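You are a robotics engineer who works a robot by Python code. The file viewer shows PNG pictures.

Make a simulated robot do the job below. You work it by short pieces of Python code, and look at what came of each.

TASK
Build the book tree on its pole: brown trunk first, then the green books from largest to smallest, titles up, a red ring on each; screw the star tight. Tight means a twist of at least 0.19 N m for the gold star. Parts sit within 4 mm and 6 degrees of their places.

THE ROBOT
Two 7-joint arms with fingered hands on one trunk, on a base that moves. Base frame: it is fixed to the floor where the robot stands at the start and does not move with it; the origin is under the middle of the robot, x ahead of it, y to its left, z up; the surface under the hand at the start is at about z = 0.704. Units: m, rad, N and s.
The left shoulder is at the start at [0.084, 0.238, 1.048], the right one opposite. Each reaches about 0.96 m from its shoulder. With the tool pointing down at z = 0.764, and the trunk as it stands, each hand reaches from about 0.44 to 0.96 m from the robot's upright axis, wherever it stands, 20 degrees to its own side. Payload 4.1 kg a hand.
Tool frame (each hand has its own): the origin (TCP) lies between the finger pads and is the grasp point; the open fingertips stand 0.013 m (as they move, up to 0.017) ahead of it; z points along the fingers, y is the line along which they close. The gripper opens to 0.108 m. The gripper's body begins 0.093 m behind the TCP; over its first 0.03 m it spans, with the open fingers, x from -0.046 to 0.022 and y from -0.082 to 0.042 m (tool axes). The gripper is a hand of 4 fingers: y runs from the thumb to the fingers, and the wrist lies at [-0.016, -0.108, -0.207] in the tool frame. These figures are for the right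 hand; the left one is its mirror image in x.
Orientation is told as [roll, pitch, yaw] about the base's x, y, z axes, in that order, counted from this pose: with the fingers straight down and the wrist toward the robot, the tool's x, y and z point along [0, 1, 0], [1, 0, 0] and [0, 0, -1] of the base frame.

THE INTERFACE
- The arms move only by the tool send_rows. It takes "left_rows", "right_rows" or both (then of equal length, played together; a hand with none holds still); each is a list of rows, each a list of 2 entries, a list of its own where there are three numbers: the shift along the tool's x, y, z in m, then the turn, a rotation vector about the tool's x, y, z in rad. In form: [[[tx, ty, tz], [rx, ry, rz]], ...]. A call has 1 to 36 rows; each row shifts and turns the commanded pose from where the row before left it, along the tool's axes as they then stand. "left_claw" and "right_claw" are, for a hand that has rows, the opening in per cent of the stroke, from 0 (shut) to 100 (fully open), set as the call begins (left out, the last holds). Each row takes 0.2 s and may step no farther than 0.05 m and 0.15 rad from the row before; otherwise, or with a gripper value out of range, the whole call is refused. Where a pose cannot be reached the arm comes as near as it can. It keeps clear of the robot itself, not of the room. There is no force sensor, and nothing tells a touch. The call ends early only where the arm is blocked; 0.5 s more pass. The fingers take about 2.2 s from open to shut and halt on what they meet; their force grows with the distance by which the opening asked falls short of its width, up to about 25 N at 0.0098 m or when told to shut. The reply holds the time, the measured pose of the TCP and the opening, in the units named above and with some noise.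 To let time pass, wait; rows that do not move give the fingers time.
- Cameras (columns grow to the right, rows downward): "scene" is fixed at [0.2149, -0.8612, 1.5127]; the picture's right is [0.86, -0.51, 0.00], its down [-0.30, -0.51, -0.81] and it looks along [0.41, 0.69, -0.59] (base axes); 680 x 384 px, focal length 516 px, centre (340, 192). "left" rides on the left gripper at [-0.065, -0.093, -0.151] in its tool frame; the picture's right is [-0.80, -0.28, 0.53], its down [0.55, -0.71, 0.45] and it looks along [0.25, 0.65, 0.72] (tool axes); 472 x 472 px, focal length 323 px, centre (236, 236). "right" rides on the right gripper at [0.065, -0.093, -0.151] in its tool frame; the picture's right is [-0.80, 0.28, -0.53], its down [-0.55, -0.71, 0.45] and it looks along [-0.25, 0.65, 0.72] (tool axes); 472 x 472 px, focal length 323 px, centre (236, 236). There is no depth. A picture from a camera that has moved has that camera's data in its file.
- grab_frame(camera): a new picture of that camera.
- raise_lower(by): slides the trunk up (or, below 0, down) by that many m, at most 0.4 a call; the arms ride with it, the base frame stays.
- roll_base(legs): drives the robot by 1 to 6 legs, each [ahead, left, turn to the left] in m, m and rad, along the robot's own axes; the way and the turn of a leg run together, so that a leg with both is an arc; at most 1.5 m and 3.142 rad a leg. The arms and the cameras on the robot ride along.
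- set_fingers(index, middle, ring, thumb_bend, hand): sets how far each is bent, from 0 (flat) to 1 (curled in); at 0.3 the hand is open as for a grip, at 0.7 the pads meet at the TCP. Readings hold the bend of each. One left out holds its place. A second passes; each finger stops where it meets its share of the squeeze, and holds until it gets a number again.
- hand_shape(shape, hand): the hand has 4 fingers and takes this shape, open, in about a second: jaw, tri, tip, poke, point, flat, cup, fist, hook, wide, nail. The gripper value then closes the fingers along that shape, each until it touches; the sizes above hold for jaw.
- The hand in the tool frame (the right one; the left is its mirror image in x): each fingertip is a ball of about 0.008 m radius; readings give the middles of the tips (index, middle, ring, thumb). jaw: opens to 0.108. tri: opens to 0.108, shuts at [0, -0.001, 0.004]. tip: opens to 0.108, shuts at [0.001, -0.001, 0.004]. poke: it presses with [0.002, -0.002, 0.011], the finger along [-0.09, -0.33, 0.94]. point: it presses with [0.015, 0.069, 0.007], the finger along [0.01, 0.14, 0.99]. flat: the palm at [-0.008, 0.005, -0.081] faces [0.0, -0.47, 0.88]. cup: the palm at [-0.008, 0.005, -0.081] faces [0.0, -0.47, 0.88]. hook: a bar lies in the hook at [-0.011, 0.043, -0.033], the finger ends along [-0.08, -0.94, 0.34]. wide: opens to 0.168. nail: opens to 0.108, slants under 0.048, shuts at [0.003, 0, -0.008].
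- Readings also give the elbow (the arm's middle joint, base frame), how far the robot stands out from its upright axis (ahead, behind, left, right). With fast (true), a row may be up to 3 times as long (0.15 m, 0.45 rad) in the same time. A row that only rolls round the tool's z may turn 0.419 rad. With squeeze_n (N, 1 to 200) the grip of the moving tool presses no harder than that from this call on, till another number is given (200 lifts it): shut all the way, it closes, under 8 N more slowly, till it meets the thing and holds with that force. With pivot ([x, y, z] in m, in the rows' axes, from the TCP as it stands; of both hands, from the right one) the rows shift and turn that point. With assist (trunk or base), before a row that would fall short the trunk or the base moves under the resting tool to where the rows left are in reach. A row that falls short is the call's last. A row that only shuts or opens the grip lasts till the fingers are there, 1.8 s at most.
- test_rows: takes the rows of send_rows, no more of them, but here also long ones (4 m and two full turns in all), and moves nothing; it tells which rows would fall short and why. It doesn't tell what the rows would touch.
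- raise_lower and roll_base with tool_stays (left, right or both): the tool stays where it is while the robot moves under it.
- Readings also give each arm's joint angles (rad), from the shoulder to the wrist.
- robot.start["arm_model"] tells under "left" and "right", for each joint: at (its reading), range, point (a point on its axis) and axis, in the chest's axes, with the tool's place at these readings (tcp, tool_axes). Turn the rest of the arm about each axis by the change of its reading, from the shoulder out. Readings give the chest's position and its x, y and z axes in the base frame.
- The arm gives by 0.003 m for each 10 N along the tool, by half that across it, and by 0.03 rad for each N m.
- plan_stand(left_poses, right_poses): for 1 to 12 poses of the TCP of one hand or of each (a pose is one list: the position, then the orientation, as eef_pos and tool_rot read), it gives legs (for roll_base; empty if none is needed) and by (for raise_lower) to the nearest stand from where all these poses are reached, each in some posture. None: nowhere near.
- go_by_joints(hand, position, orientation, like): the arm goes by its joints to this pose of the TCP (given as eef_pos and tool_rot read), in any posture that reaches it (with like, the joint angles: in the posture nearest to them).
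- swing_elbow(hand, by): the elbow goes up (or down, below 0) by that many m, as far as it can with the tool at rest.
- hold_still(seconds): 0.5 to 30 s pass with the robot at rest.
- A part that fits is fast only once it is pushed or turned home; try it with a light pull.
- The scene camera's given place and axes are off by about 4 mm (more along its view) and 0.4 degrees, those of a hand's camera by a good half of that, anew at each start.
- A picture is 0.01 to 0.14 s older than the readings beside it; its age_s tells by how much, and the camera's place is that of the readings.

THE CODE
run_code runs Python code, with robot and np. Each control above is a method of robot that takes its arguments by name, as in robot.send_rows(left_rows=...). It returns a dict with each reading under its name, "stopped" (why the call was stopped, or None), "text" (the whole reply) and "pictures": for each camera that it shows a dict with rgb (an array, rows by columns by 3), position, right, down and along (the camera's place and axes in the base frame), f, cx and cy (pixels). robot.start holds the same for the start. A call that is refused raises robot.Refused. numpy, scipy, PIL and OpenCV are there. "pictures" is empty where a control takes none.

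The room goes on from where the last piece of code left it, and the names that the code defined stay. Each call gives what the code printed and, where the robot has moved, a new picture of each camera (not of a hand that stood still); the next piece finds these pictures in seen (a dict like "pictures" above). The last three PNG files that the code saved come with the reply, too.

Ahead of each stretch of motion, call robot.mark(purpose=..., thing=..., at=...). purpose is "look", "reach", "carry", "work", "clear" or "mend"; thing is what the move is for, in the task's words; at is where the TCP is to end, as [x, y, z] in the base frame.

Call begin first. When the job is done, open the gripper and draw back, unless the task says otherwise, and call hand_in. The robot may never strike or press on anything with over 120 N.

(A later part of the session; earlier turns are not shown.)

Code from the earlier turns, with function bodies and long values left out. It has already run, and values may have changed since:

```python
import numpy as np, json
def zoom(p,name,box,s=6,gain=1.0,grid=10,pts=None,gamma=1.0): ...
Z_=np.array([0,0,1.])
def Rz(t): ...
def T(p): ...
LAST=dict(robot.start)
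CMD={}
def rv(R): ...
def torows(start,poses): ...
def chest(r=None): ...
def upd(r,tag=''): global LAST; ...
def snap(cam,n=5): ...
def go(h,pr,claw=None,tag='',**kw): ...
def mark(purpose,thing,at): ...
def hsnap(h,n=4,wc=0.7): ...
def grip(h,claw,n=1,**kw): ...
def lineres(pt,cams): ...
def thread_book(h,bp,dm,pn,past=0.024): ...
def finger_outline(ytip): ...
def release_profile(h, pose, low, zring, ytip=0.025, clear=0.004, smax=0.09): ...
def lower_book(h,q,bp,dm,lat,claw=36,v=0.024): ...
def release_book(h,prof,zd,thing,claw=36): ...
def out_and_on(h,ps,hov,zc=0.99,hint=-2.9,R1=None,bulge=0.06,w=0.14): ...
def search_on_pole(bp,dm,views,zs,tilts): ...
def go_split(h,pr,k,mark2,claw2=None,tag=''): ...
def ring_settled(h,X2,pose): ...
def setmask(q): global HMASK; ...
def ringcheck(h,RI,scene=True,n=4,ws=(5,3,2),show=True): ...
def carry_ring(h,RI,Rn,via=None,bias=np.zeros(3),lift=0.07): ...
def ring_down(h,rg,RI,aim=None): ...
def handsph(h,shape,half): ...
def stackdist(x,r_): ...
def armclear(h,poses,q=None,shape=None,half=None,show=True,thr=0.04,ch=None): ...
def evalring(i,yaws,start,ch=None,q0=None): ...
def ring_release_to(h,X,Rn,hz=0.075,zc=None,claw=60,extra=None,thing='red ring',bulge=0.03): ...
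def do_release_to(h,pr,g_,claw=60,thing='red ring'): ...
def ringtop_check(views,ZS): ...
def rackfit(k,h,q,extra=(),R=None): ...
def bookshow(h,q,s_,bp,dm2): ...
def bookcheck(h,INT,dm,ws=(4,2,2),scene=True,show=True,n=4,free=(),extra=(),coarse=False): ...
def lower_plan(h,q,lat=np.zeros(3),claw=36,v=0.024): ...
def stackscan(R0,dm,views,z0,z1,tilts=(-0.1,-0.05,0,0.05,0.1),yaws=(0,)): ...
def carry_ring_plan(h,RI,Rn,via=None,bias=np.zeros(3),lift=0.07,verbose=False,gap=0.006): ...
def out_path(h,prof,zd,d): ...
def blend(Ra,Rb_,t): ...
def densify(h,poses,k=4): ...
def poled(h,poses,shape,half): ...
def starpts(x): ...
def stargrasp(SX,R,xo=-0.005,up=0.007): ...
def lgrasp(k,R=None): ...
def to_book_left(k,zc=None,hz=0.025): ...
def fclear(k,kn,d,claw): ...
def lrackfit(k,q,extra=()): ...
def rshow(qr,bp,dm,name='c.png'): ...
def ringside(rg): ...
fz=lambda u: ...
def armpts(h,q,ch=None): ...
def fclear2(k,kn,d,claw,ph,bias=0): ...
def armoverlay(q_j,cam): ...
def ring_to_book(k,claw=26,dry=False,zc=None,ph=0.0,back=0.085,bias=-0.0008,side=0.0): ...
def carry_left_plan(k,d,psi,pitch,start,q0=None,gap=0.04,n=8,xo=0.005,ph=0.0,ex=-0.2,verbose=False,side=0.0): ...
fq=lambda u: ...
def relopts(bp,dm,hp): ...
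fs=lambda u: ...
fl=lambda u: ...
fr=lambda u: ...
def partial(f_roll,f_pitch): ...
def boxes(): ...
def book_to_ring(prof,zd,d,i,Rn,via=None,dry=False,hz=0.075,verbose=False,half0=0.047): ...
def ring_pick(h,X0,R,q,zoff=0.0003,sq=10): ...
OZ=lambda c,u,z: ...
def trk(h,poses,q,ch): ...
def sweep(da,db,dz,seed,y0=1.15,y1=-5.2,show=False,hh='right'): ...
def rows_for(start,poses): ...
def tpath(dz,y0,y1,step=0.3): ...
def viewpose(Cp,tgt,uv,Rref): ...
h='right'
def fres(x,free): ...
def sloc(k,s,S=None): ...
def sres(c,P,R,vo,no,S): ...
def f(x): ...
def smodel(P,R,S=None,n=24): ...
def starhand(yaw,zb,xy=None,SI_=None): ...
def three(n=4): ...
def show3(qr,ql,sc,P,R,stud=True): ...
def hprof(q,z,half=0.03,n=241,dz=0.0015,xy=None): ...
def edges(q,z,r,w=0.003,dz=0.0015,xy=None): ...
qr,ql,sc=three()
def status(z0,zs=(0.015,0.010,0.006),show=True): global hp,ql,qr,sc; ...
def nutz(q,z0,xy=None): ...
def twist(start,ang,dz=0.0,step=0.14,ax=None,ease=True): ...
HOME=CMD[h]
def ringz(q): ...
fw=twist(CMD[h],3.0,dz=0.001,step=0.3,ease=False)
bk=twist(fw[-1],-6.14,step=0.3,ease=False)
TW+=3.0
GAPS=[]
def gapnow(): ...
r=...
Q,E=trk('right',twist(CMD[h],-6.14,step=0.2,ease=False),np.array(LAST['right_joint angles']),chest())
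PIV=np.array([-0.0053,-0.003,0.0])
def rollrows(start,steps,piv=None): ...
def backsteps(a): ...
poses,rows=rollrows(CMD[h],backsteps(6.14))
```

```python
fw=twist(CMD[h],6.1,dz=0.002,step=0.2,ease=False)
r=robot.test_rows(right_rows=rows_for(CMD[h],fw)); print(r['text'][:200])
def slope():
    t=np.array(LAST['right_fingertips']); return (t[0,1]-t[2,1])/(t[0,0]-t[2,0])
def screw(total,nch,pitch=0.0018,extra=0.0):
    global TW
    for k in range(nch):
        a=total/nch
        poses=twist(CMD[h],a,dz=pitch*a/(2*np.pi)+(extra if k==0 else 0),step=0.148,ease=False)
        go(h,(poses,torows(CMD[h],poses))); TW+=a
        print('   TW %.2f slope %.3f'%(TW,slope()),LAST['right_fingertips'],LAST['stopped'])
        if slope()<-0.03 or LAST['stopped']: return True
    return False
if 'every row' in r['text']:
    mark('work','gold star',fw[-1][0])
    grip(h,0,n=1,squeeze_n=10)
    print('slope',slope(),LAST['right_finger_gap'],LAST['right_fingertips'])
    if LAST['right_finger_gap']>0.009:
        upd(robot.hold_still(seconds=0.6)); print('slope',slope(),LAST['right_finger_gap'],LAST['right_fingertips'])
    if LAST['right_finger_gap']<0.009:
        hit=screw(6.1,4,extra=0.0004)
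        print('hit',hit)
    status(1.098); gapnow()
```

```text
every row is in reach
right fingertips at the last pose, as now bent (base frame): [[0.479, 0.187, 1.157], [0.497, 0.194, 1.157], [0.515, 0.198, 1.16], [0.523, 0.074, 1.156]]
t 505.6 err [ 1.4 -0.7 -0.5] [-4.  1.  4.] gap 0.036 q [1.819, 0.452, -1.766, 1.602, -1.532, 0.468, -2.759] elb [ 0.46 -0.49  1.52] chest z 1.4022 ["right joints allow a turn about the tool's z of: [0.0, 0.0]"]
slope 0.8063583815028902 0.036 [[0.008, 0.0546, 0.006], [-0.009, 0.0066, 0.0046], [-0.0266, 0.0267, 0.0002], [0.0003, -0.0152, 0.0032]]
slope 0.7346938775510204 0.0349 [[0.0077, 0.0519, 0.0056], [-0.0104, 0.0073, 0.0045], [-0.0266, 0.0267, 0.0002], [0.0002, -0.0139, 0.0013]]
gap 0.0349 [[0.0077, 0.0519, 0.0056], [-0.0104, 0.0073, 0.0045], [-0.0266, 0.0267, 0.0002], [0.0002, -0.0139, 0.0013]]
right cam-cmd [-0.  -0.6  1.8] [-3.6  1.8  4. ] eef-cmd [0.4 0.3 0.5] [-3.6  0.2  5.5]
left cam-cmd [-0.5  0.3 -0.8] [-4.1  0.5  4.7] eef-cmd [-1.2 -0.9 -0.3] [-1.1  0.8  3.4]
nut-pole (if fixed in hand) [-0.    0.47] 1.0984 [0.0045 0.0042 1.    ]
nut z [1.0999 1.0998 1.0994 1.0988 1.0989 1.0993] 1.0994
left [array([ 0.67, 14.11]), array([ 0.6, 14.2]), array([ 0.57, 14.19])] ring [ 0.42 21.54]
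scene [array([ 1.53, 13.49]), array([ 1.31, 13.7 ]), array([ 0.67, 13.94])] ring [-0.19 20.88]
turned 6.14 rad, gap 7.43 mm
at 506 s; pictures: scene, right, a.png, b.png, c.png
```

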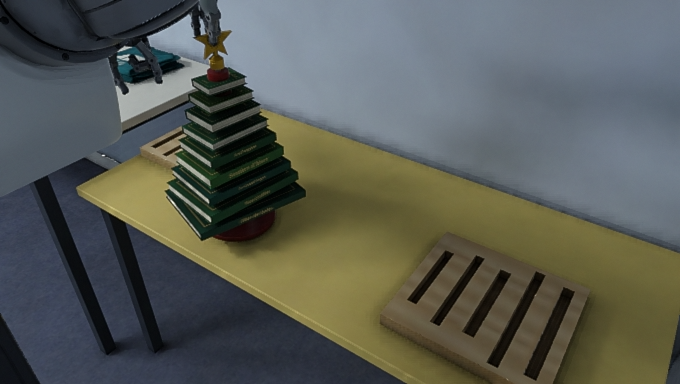

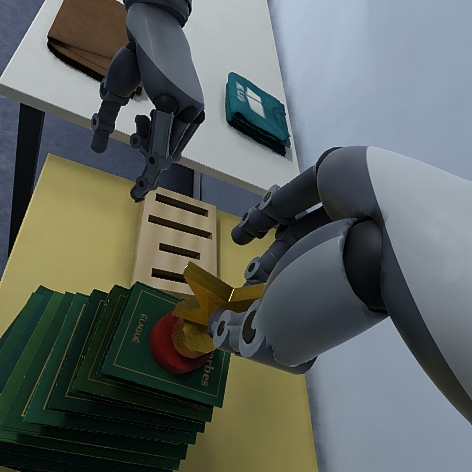

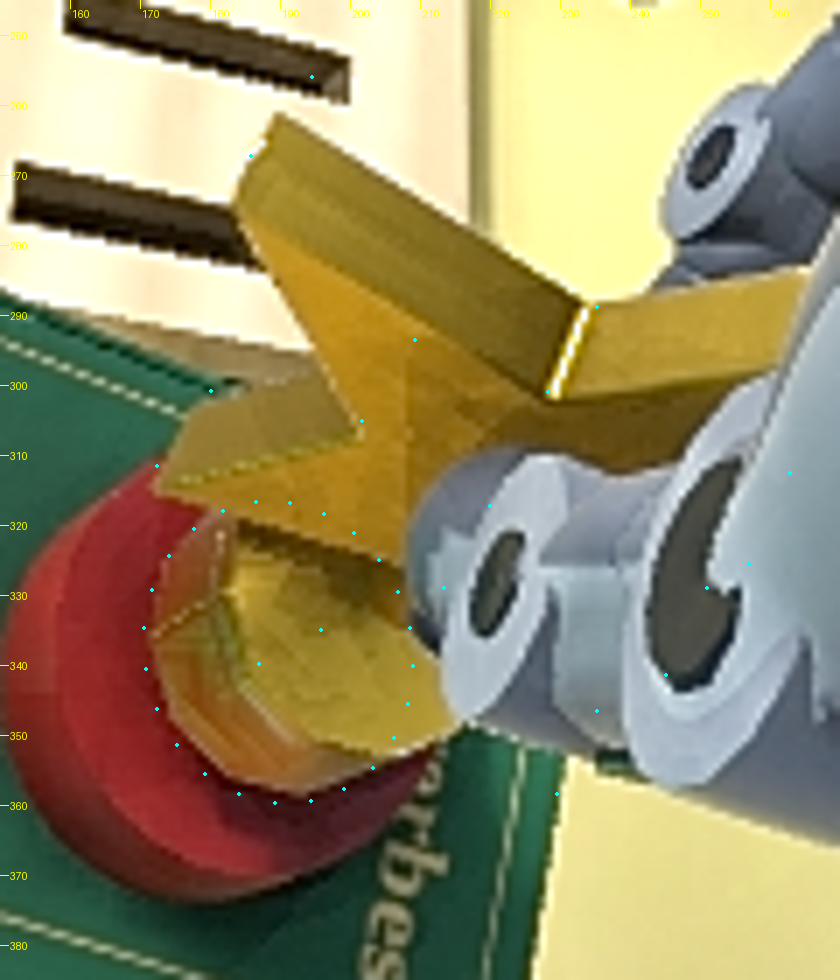

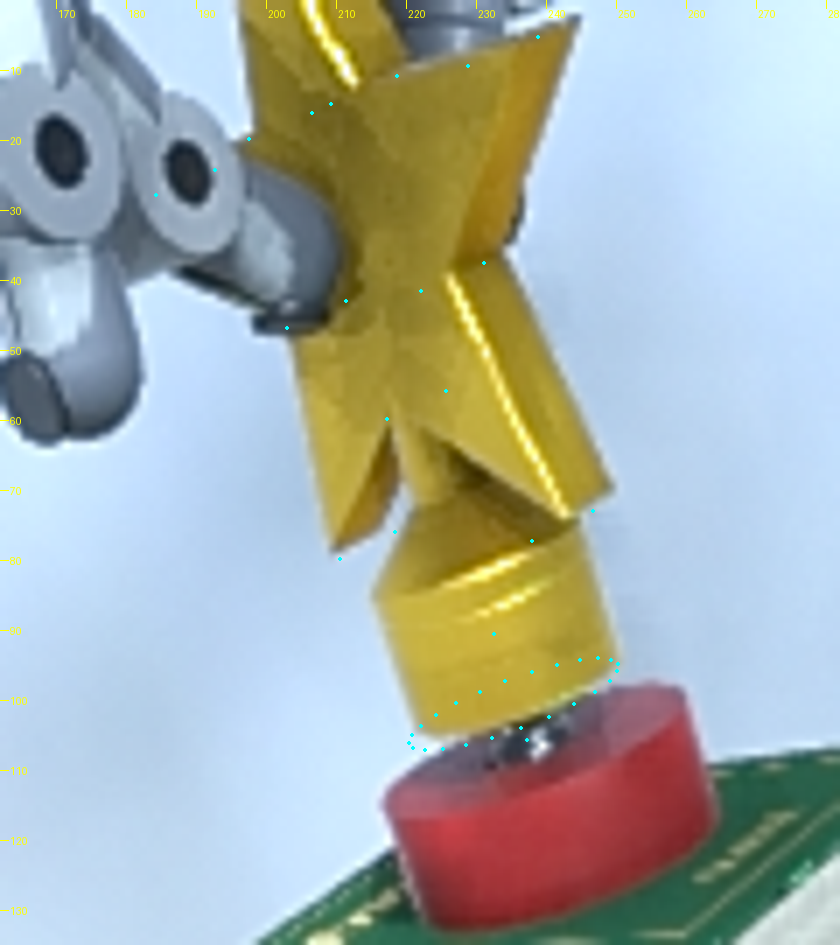

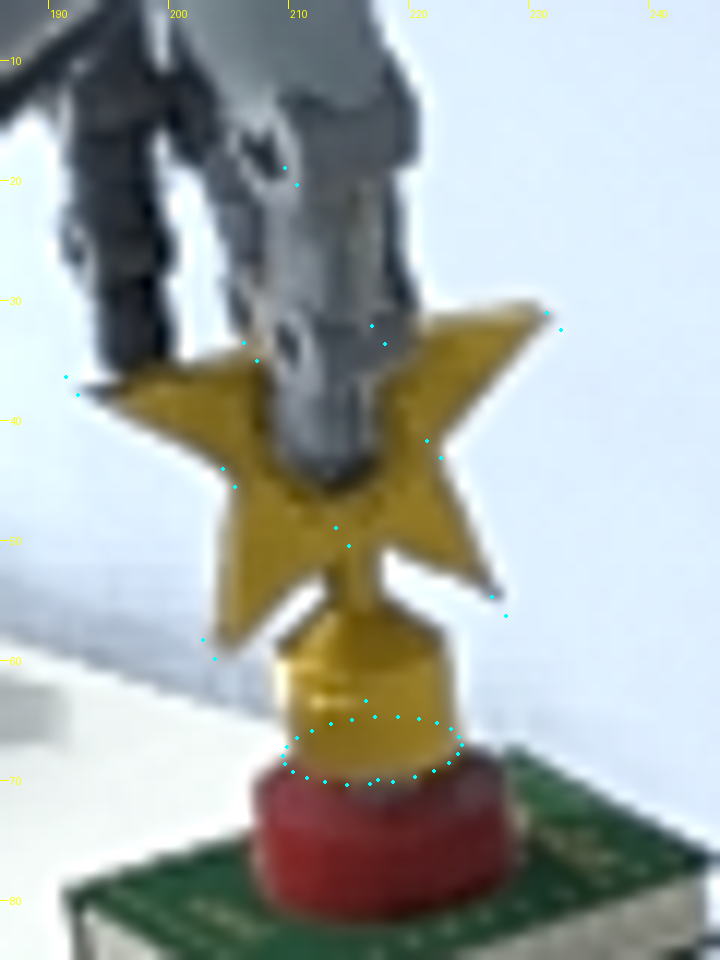

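```python
print(LAST['right_bend'])
grip(h,0,n=3,squeeze_n=16)
print('slope',slope(),LAST['right_finger_gap'],LAST['right_fingertips'],LAST['right_bend'])
```

```text
[0.36, 0.7, 0.56, 0.64]
t 507.3 err [ 1.4 -1.7  0.2] [-6.  0.  2.] gap 0.0341 q [1.819, 0.452, -1.768, 1.604, -1.534, 0.468, -2.758] elb [ 0.46 -0.49  1.52] chest z 1.4014 ["right joints allow a turn about the tool's z of: [0.0, 0.0]"]
slope 0.5151515151515151 0.0341 [[0.0093, 0.045, 0.007], [-0.0104, 0.0073, 0.0045], [-0.027, 0.0263, 0.0], [-0.0001, -0.0126, 0.0021]] [0.4, 0.7, 0.57, 0.63]
at 507 s; pictures: scene
```

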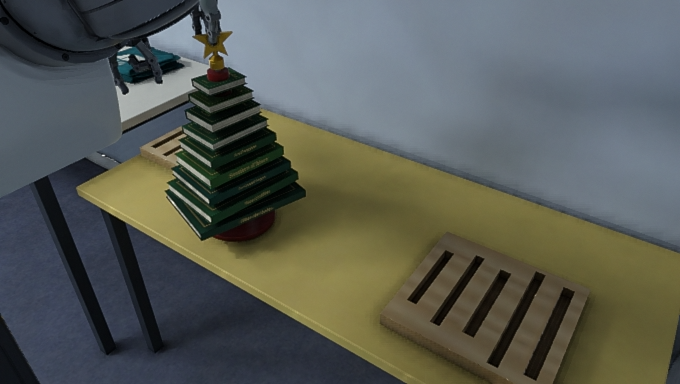

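```python
grip(h,0,n=3,squeeze_n=200)
print('slope',slope(),LAST['right_finger_gap'],LAST['right_fingertips'],LAST['right_bend'])
qr=hsnap('right',3); ql=hsnap('left',3)
zoom(qr,'a.png',(170,150,380,370),4,1.6,gamma=0.8)
zoom(ql,'b.png',(110,0,280,140),5,1.6,gamma=0.8)
```

```text
t 508.4 err [ 1.6 -2.1 -0.1] [-6.  0.  2.] gap 0.0321 q [1.819, 0.452, -1.768, 1.604, -1.536, 0.468, -2.756] elb [ 0.46 -0.49  1.52] chest z 1.4014 ["right joints allow a turn about the tool's z of: [0.0, 0.0]"]
slope 0.33623188405797105 0.0321 [[0.0071, 0.0364, 0.0078], [-0.0077, 0.0071, 0.0037], [-0.0274, 0.0248, -0.0006], [0.0009, -0.0106, 0.0017]] [0.46, 0.7, 0.58, 0.64]
right cam-cmd [ 1.  -2.9  0.9] [-5.3  0.1  1.4] eef-cmd [ 1.6 -2.1 -0.1] [-5.6  0.1  1.5]
left cam-cmd [ 0.1  0.1 -1.1] [-1.8 -0.5  4.8] eef-cmd [ 0.5 -0.6 -1.4] [-1.1  0.8  3.4]
at 508 s; pictures: scene, a.png, b.png
```

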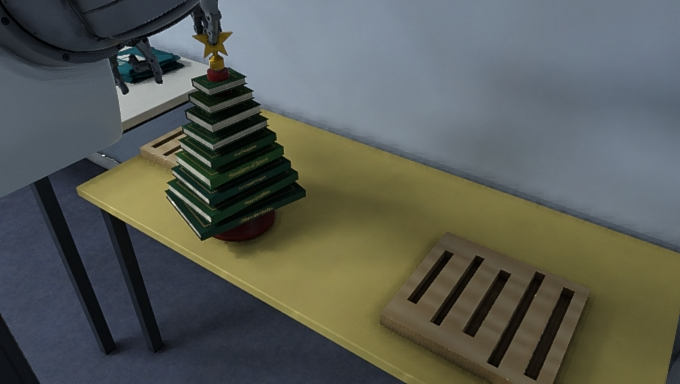

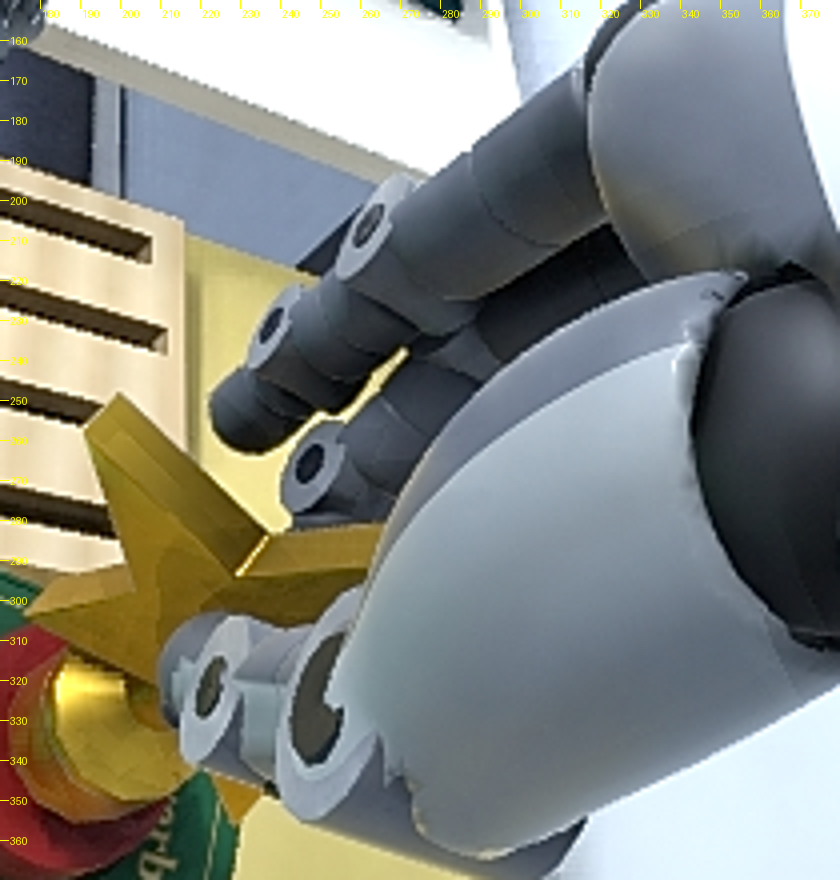

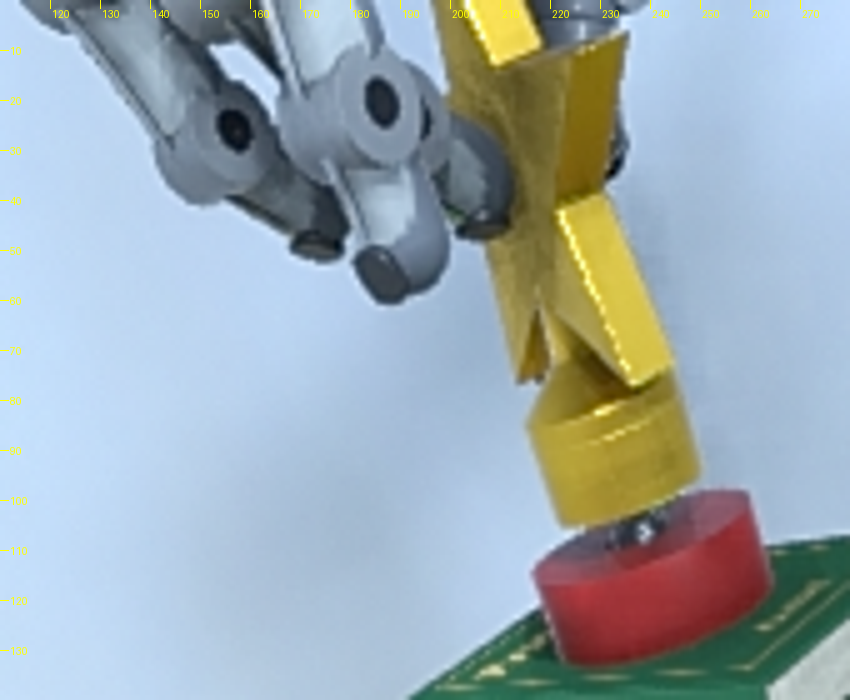

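```python
sc=snap('scene',4)
print('ring left',np.round(edges(ql,1.086,0.0215,0.004)[:2],2),'scene',np.round(edges(sc,1.086,0.0215,0.004)[:2],2))
mark('mend','gold star',CMD[h][0])
grip(h,34,n=3,squeeze_n=10)
print(LAST['right_finger_gap'],LAST['right_fingertips'],LAST['right_bend'])
status(1.0995,show=False)
zoom(qr,'a.png',(170,150,380,370),4,1.6,gamma=0.8)
zoom(ql,'b.png',(110,0,280,140),5,1.6,gamma=0.8)
```

```text
ring left [-0.26 21.66] scene [-0.31 20.73]
t 509.7 err [-0.3  0.3 -0.2] [-4.  0.  2.] gap 0.0161 q [1.819, 0.452, -1.766, 1.602, -1.532, 0.468, -2.758] elb [ 0.46 -0.49  1.52] chest z 1.4016 ["right joints allow a turn about the tool's z of: [0.0, 0.0]"]
0.0161 [[0.0082, 0.034, 0.0074], [-0.0083, 0.0081, 0.0048], [-0.0265, 0.0249, 0.0], [0.0001, -0.0151, 0.0025]] [0.49, 0.69, 0.58, 0.63]
gap 0.0161 [[0.0082, 0.034, 0.0074], [-0.0083, 0.0081, 0.0048], [-0.0265, 0.0249, 0.0], [0.0001, -0.0151, 0.0025]]
right cam-cmd [-0.1 -1.2  2.3] [-5.9 -0.2  3.3] eef-cmd [-0.3  0.3 -0.2] [-3.6  0.2  1.5]
left cam-cmd [-0.3  0.4 -1.2] [-2.1 -0.9  4.8] eef-cmd [-0.  -0.2 -1.4] [-1.1  0.8  3.4]
nut-pole (if fixed in hand) [-0.22  0.16] 1.0983 [0.0035 0.0054 1.    ]
nut z [1.0992 1.0989 1.0986 1.0982 1.0987 1.0989] 1.0988
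left [array([ 0.15, 14.07]), array([ 0.2 , 14.22]), array([ 0.15, 14.18])] ring [-0.24 21.61]
scene [array([ 0.26, 14.86]), array([ 1.14, 13.84]), array([ 0.82, 13.94])] ring [-0.51 20.82]
at 511 s; pictures: scene, right, a.png, b.png
```

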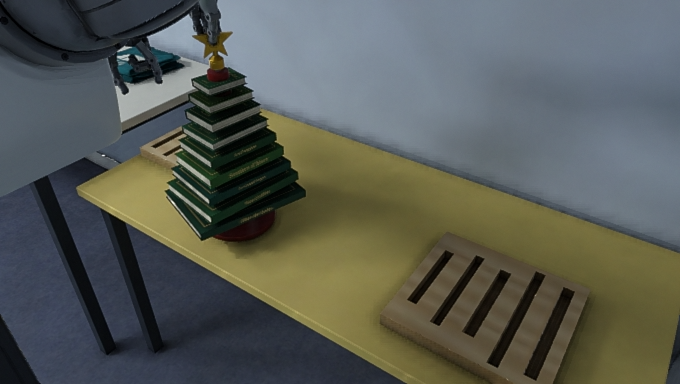

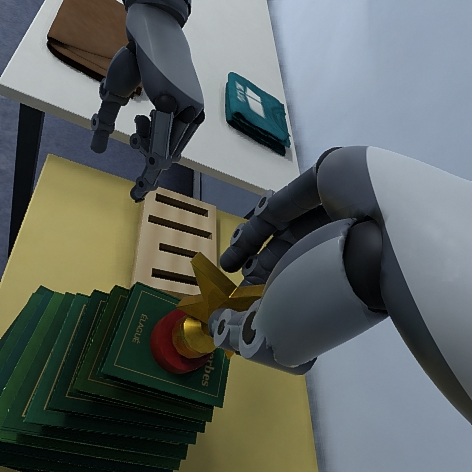

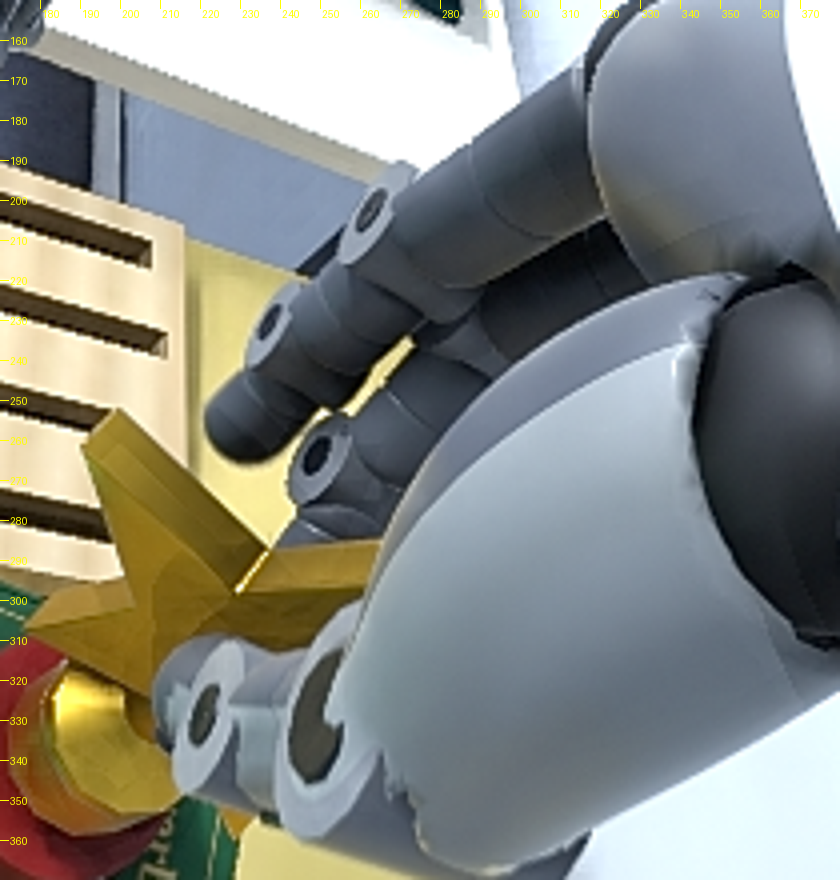

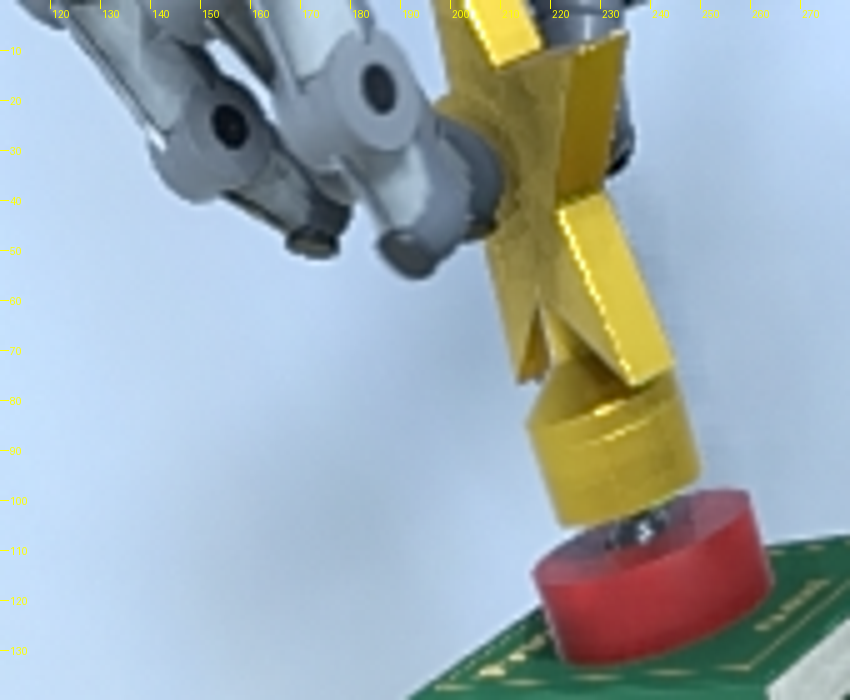

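```python
poses=twist(CMD[h],0.2,step=0.04,ease=False)
go(h,(poses,torows(CMD[h],poses)),claw=56); TW+=0.2
print(LAST['right_finger_gap'],LAST['right_fingertips'],LAST['right_bend'])
```

```text
t 514.3 err [ 1.9 -0.3  0.5] [ 3. -1.  4.] gap 0.0603 q [1.925, 0.412, -1.826, 1.653, -1.787, 0.49, -2.246] elb [ 0.45 -0.47  1.55] chest z 1.4034 ["right joints allow a turn about the tool's z of: [6.283, 0.0]"]
0.0603 [[0.009, 0.0385, 0.0038], [-0.0091, 0.038, 0.0037], [-0.027, 0.0383, -0.0003], [-0.0035, -0.0386, 0.0017]] [0.47, 0.48, 0.48, 0.48]
at 514 s; pictures: scene, right
```

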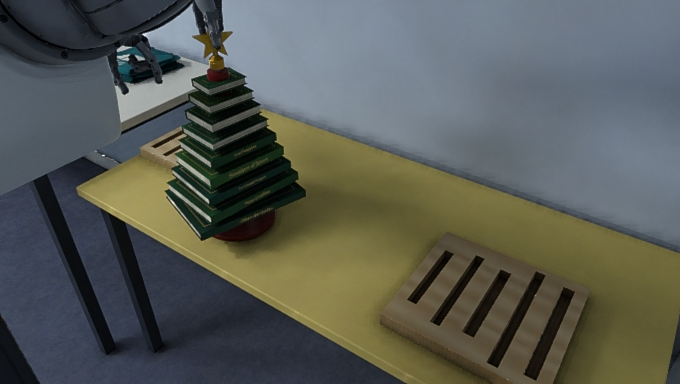

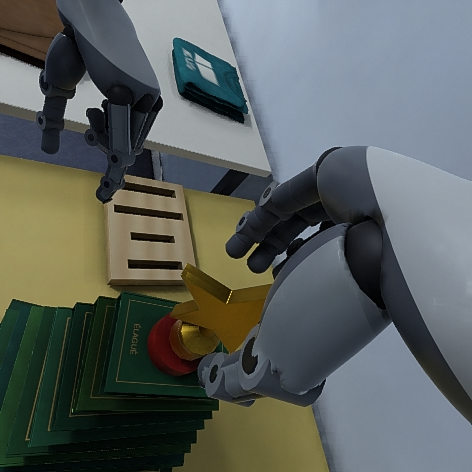

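```python
mark('work','gold star',CMD[h][0])
grip(h,26,n=1,squeeze_n=200)
t=np.array(LAST['right_fingertips']); print(LAST['right_finger_gap'],t.tolist())
if np.ptp(t[:3,1])<0.005:
    grip(h,0,n=3,squeeze_n=12)
    print('slope',slope(),LAST['right_finger_gap'],LAST['right_fingertips'],LAST['right_bend'])
```

```text
t 516.6 err [-0.1 -1.   1. ] [ 3. -1.  6.] gap 0.0281 q [1.925, 0.41, -1.826, 1.658, -1.796, 0.49, -2.238] elb [ 0.45 -0.47  1.55] chest z 1.4034 ["right joints allow a turn about the tool's z of: [6.283, 0.0]"]
0.0281 [[0.008, 0.0227, 0.0043], [-0.0105, 0.0222, 0.0044], [-0.0275, 0.022, -0.0002], [-0.0007, -0.0224, 0.0027]]
t 518.7 err [ 0.2 -0.6  0.7] [ 0. -2.  5.] gap 0.0046 q [1.925, 0.41, -1.826, 1.658, -1.796, 0.49, -2.238] elb [ 0.45 -0.47  1.55] chest z 1.4034 ["right joints allow a turn about the tool's z of: [6.283, 0.0]"]
slope 0.008474576271186439 0.0046 [[0.0084, 0.0064, 0.0042], [-0.0085, 0.0069, 0.0037], [-0.027, 0.0061, 0.0008], [0.0, -0.0135, 0.003]] [0.7, 0.7, 0.71, 0.65]
at 519 s; pictures: scene, right
```

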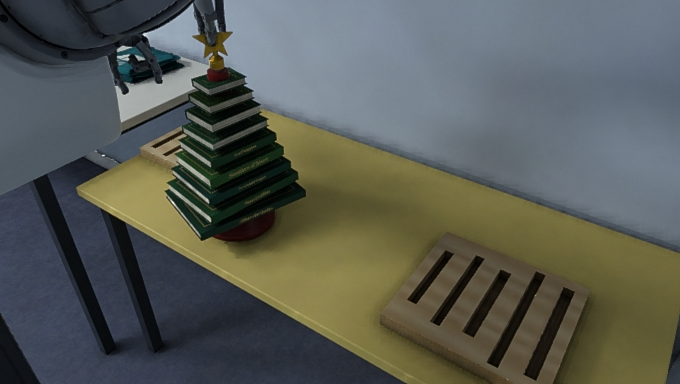

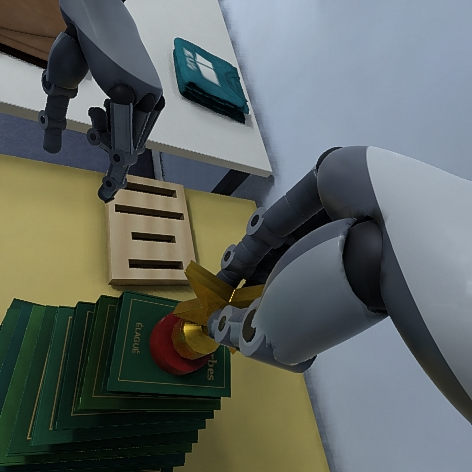

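```python
def screw(total,nch,pitch=0.0018,extra=0.0,thr=-0.12):
    global TW
    for k in range(nch):
        a=total/nch
        poses=twist(CMD[h],a,dz=pitch*a/(2*np.pi)+(extra if k==0 else 0),step=0.148,ease=False)
        go(h,(poses,torows(CMD[h],poses))); TW+=a
        print('   TW %.2f slope %.3f'%(TW,slope()),LAST['right_fingertips'],LAST['stopped'])
        if slope()<thr or LAST['stopped']: return True
    return False
fw=twist(CMD[h],5.9,dz=0.002,step=0.2,ease=False)
r=robot.test_rows(right_rows=rows_for(CMD[h],fw)); print(r['text'][:100])
if 'every row' in r['text']:
    mark('work','gold star',fw[-1][0])
    hit=screw(5.9,4,extra=0.0004); print('hit',hit)
    status(1.098); gapnow()
```

```text
every row is in reach
right fingertips at the last pose, as now bent (base frame): [[0.492, 0.137, 1
t 521.2 err [ 0.4 -0.4 -0.1] [-3.  6.  5.] gap 0.0047 q [2.012, 0.075, -1.763, 1.398, -1.682, 1.424, -0.939] elb [ 0.42 -0.34  1.54] chest z 1.4034 ["right joints allow a turn about the tool's z of: [4.887, -1.571]"]
   TW 7.82 slope 0.024 [[0.0084, 0.0064, 0.0042], [-0.0102, 0.0065, 0.0039], [-0.0285, 0.0055, 0.0008], [0.0, -0.0135, 0.003]] None
t 523.8 err [ 0.3 -1.1  0.4] [-4.  3.  4.] gap 0.0043 q [1.808, -0.148, -1.728, 0.637, -1.187, 1.991, -0.145] elb [ 0.41 -0.29  1.43] chest z 1.3992 ["right joints allow a turn about the tool's z of: [3.491, -3.142]"]
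   TW 9.29 slope 0.019 [[0.0091, 0.0069, 0.0043], [-0.0108, 0.0063, 0.0044], [-0.0273, 0.0062, 0.0005], [0.0004, -0.0151, 0.003]] None
t 526.3 err [-0.6 -0.7  0.2] [-6.  2.  2.] gap 0.004 q [1.656, 0.15, -1.717, 0.904, -0.607, 1.482, 1.157] elb [ 0.46 -0.41  1.43] chest z 1.4041 ["right joints allow a turn about the tool's z of: [2.094, -4.363]"]
   TW 10.77 slope 0.037 [[0.0081, 0.0072, 0.0045], [-0.0108, 0.0063, 0.0044], [-0.0273, 0.0059, 0.0012], [0.0004, -0.0151, 0.003]] None
t 528.8 err [-1.4  0.8  0.2] [0. 6. 2.] gap 0.0044 q [1.936, 0.421, -2.07, 1.625, -0.682, 0.183, 2.648] elb [ 0.45 -0.48  1.55] chest z 1.4041 ["right joints allow a turn about the tool's z of: [0.524, -5.934]"]
   TW 12.24 slope 0.037 [[0.0081, 0.0072, 0.0045], [-0.0108, 0.0063, 0.0044], [-0.0273, 0.0059, 0.0012], [0.0004, -0.0151, 0.003]] None
hit False
gap 0.0044 [[0.0081, 0.0072, 0.0045], [-0.0108, 0.0063, 0.0044], [-0.0273, 0.0059, 0.0012], [0.0004, -0.0151, 0.003]]
right cam-cmd [-0.4  0.1  1.6] [0.5 6.2 2.1] eef-cmd [-1.4  0.8  0.2] [0.1 5.6 2.5]
left cam-cmd [-0.7  0.2 -0.3] [-5.2  1.7  4.6] eef-cmd [-1.7  0.9  0.6] [-1.1  0.8  3.4]
nut-pole (if fixed in hand) [-1.19  1.1 ] 1.0961 [0.0092 0.0009 1.    ]
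nut z [1.0992 1.0987 1.0986 1.0981 1.0983 1.0984] 1.0986
left [array([ 0.72, 14.12]), array([ 0.72, 14.17]), array([ 0.71, 14.15])] ring [ 0.5  21.46]
scene [array([ 0.8 , 14.51]), array([ 0.97, 14.01]), array([ 0.68, 14.1 ])] ring [ 1.6  22.89]
turned 12.24 rad, gap 6.02 mm
at 529 s; pictures: scene, right, a.png, b.png, c.png
```

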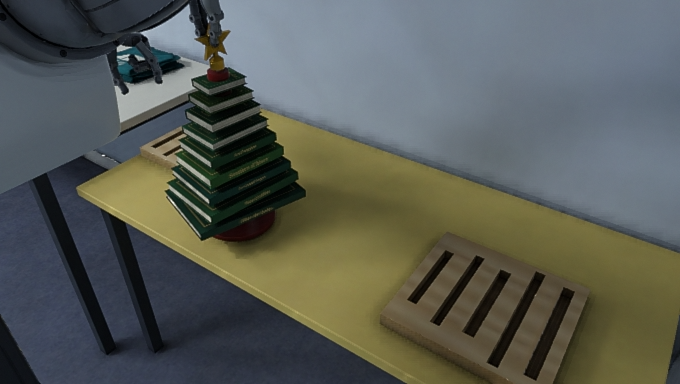

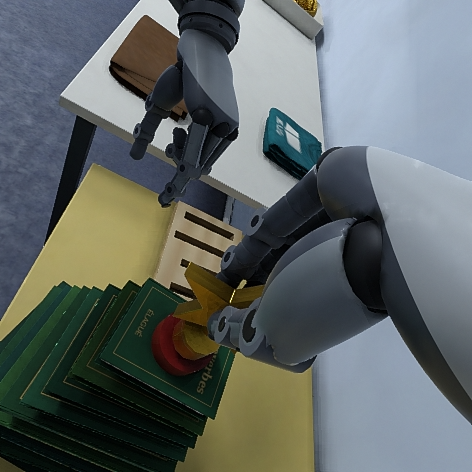

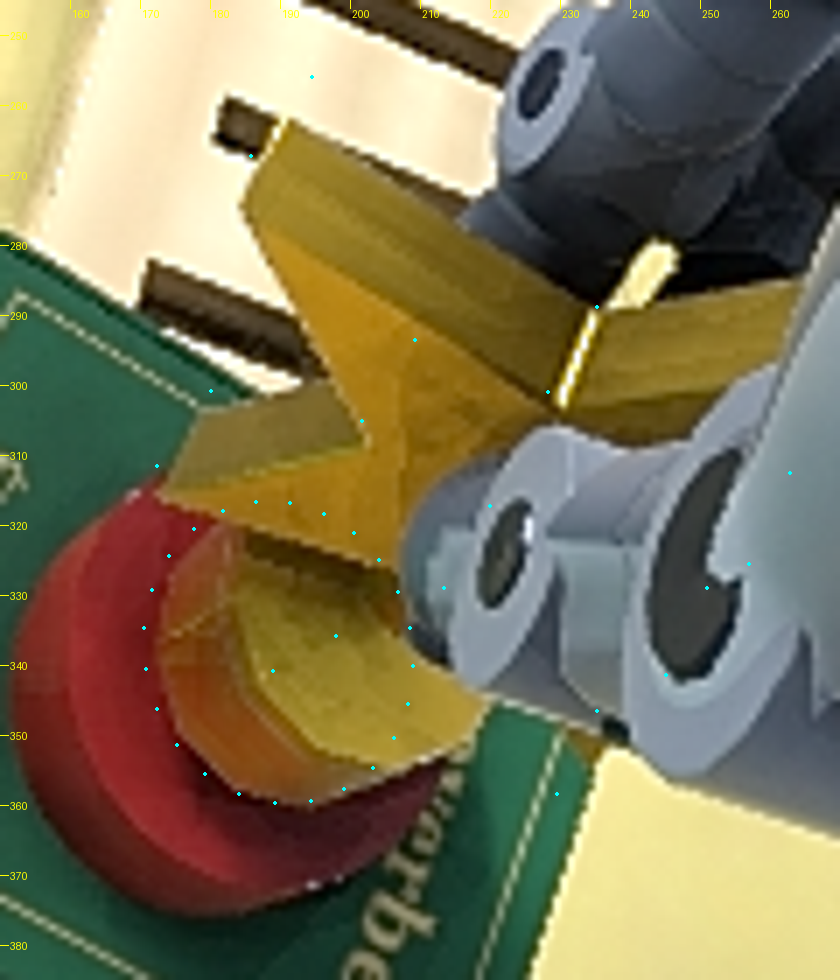

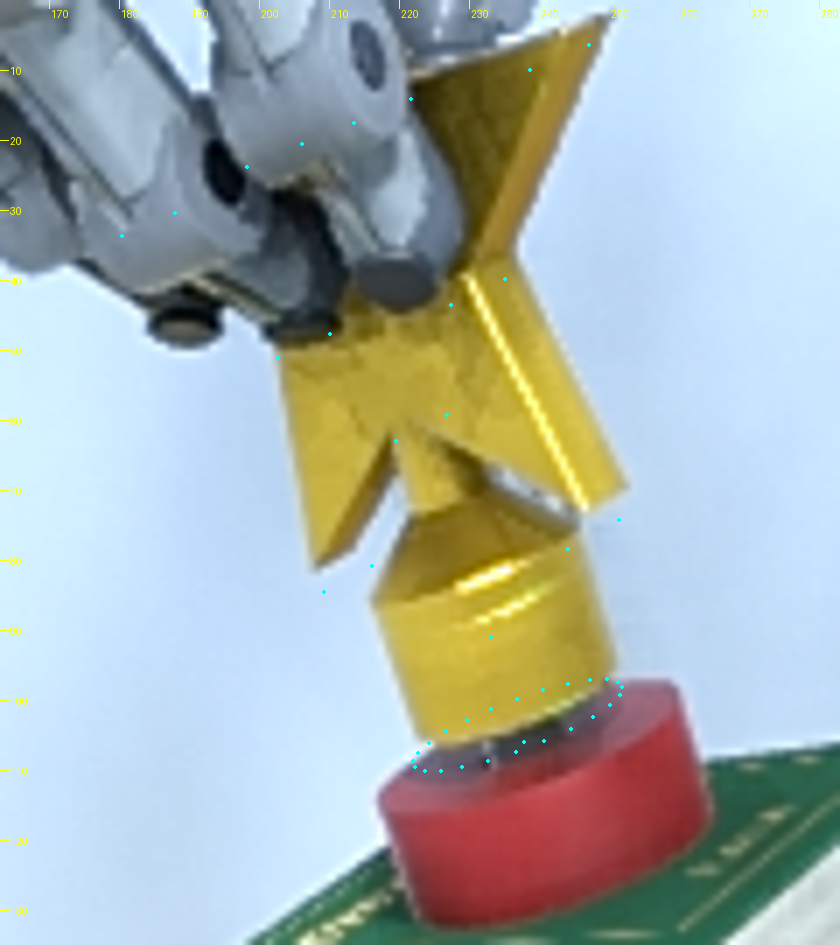

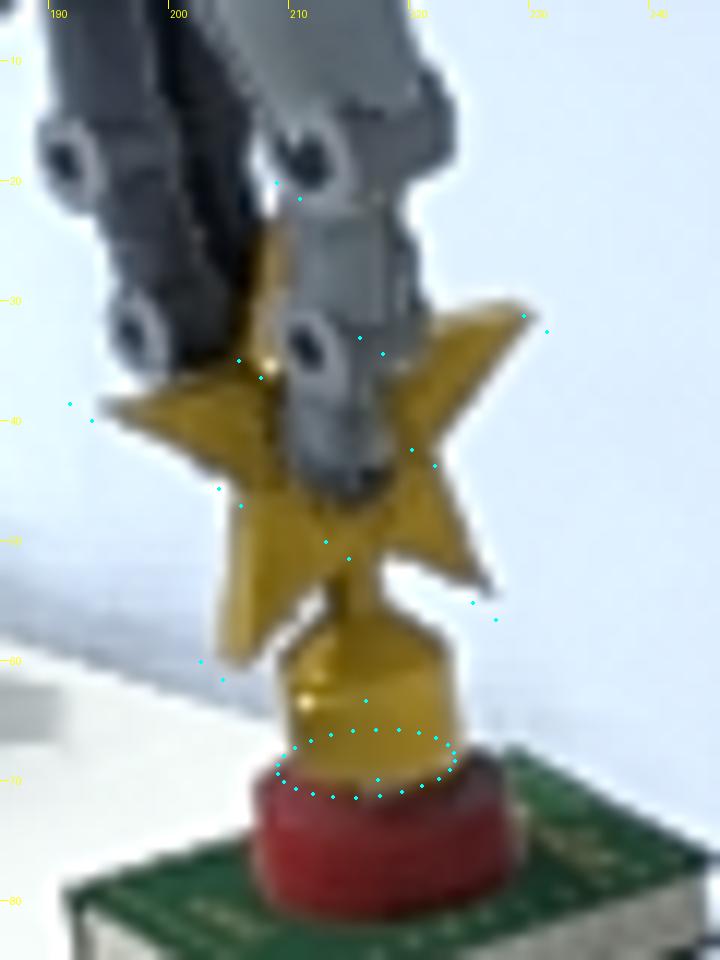

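```python
def regrip(a,up=0.0,sq=12):
    st=[0,0,0,-0.07,-0.14]
    n=int(np.ceil((a-0.8-0.21-0.13)/0.2)); st+=[-(a-0.8-0.34)/n]*n+[-0.13]
    s2=[-0.13,-0.2,-0.2,-0.17,-0.1]
    p1,r1=rollrows(CMD[h],st); p2,r2=rollrows(p1[-1],s2)
    r=robot.test_rows(right_rows=[[[0,0,0],[0,0,-a/30]]]*30,pivot=PIV.tolist())
    if 'every row' not in r['text']: print(r['text'][:300]); return False
    mark('reach','gold star',p2[-1][0])
    go(h,(p1,r1),claw=100,pivot=PIV.tolist(),squeeze_n=200)
    if LAST['stopped']: print(LAST['stopped']); return False
    # last part: narrow the fingers on the way, rise a little
    steps=np.array([0.1,0.14,0.14,0.14,0.14,0.1,0.04]); p2,_=rollrows(CMD[h],-steps)
    p2=[(p+Z_*up*(i+1)/len(p2),R) for i,(p,R) in enumerate(p2)]
    go(h,(p2,torows(CMD[h],p2)),claw=27,squeeze_n=200)
    t=np.array(LAST['right_fingertips']); print('  narrowed',LAST['right_finger_gap'],t.tolist())
    if np.ptp(t[:3,1])>0.005 or LAST['stopped']: return False
    mark('work','gold star',CMD[h][0])
    grip(h,0,n=2,squeeze_n=sq)
    print('  shut: slope %.3f'%slope(),LAST['right_finger_gap'],LAST['right_fingertips'])
    return LAST['right_finger_gap']<0.009
ok=regrip(6.08,up=0.0015)
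print(ok)
status(1.098); gapnow()
```

```text
t 541.0 err [ 0.2 -1.1 -1.8] [-3.  2. -5.] gap 0.1036 q [1.929, 0.3, -1.716, 1.672, -1.995, 0.991, -1.492] elb [ 0.45 -0.42  1.54] chest z 1.4039 ["right joints allow a turn about the tool's z of: [5.236, -0.698]"]
t 542.8 err [ 1.3  0.6 -2.2] [ 1. -4.  3.] gap 0.0315 q [1.801, 0.45, -1.745, 1.607, -1.595, 0.487, -2.698] elb [ 0.47 -0.5   1.51] chest z 1.4039 ["right joints allow a turn about the tool's z of: [0.0, 0.0]"]
  narrowed 0.0315 [[0.0086, 0.0239, 0.0053], [-0.0092, 0.0224, 0.0038], [-0.0274, 0.0231, -0.0002], [-0.0006, -0.0247, 0.003]]
t 545.2 err [ 1.5  0.9 -2. ] [ 2. -2.  2.] gap 0.0056 q [1.801, 0.452, -1.744, 1.609, -1.597, 0.489, -2.695] elb [ 0.46 -0.5   1.51] chest z 1.4043 ["right joints allow a turn about the tool's z of: [0.0, 0.0]"]
  shut: slope -0.117 0.0056 [[0.0076, 0.0054, 0.0046], [-0.01, 0.0079, 0.0039], [-0.0273, 0.0095, 0.0], [-0.0005, -0.0157, 0.0025]]
True
gap 0.0056 [[0.0076, 0.0054, 0.0046], [-0.01, 0.0079, 0.0039], [-0.0273, 0.0095, 0.0], [-0.0005, -0.0157, 0.0025]]
right cam-cmd [0.3 0.2 1. ] [ 0.4 -2.5  2. ] eef-cmd [ 1.5  0.9 -2. ] [ 1.9 -2.4  1.5]
left cam-cmd [-0.5  0.1 -0.3] [-5.   1.9  4.6] eef-cmd [-1.4  0.8  0.5] [-1.1  0.8  3.4]
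nut-pole (if fixed in hand) [0.36 1.19] 1.0966 [0.0059 0.001  1.    ]
nut z [1.0993 1.0987 1.0986 1.0981 1.0982 1.0983] 1.0985
left [array([ 0.88, 14.16]), array([ 0.81, 14.22]), array([ 0.72, 14.15])] ring [ 0.51 21.59]
scene [array([ 0.7 , 14.38]), array([ 0.94, 14.01]), array([ 0.68, 14.08])] ring [-0.51 20.79]
turned 12.24 rad, gap 5.99 mm
at 545 s; pictures: scene, right, a.png, b.png, c.png
```

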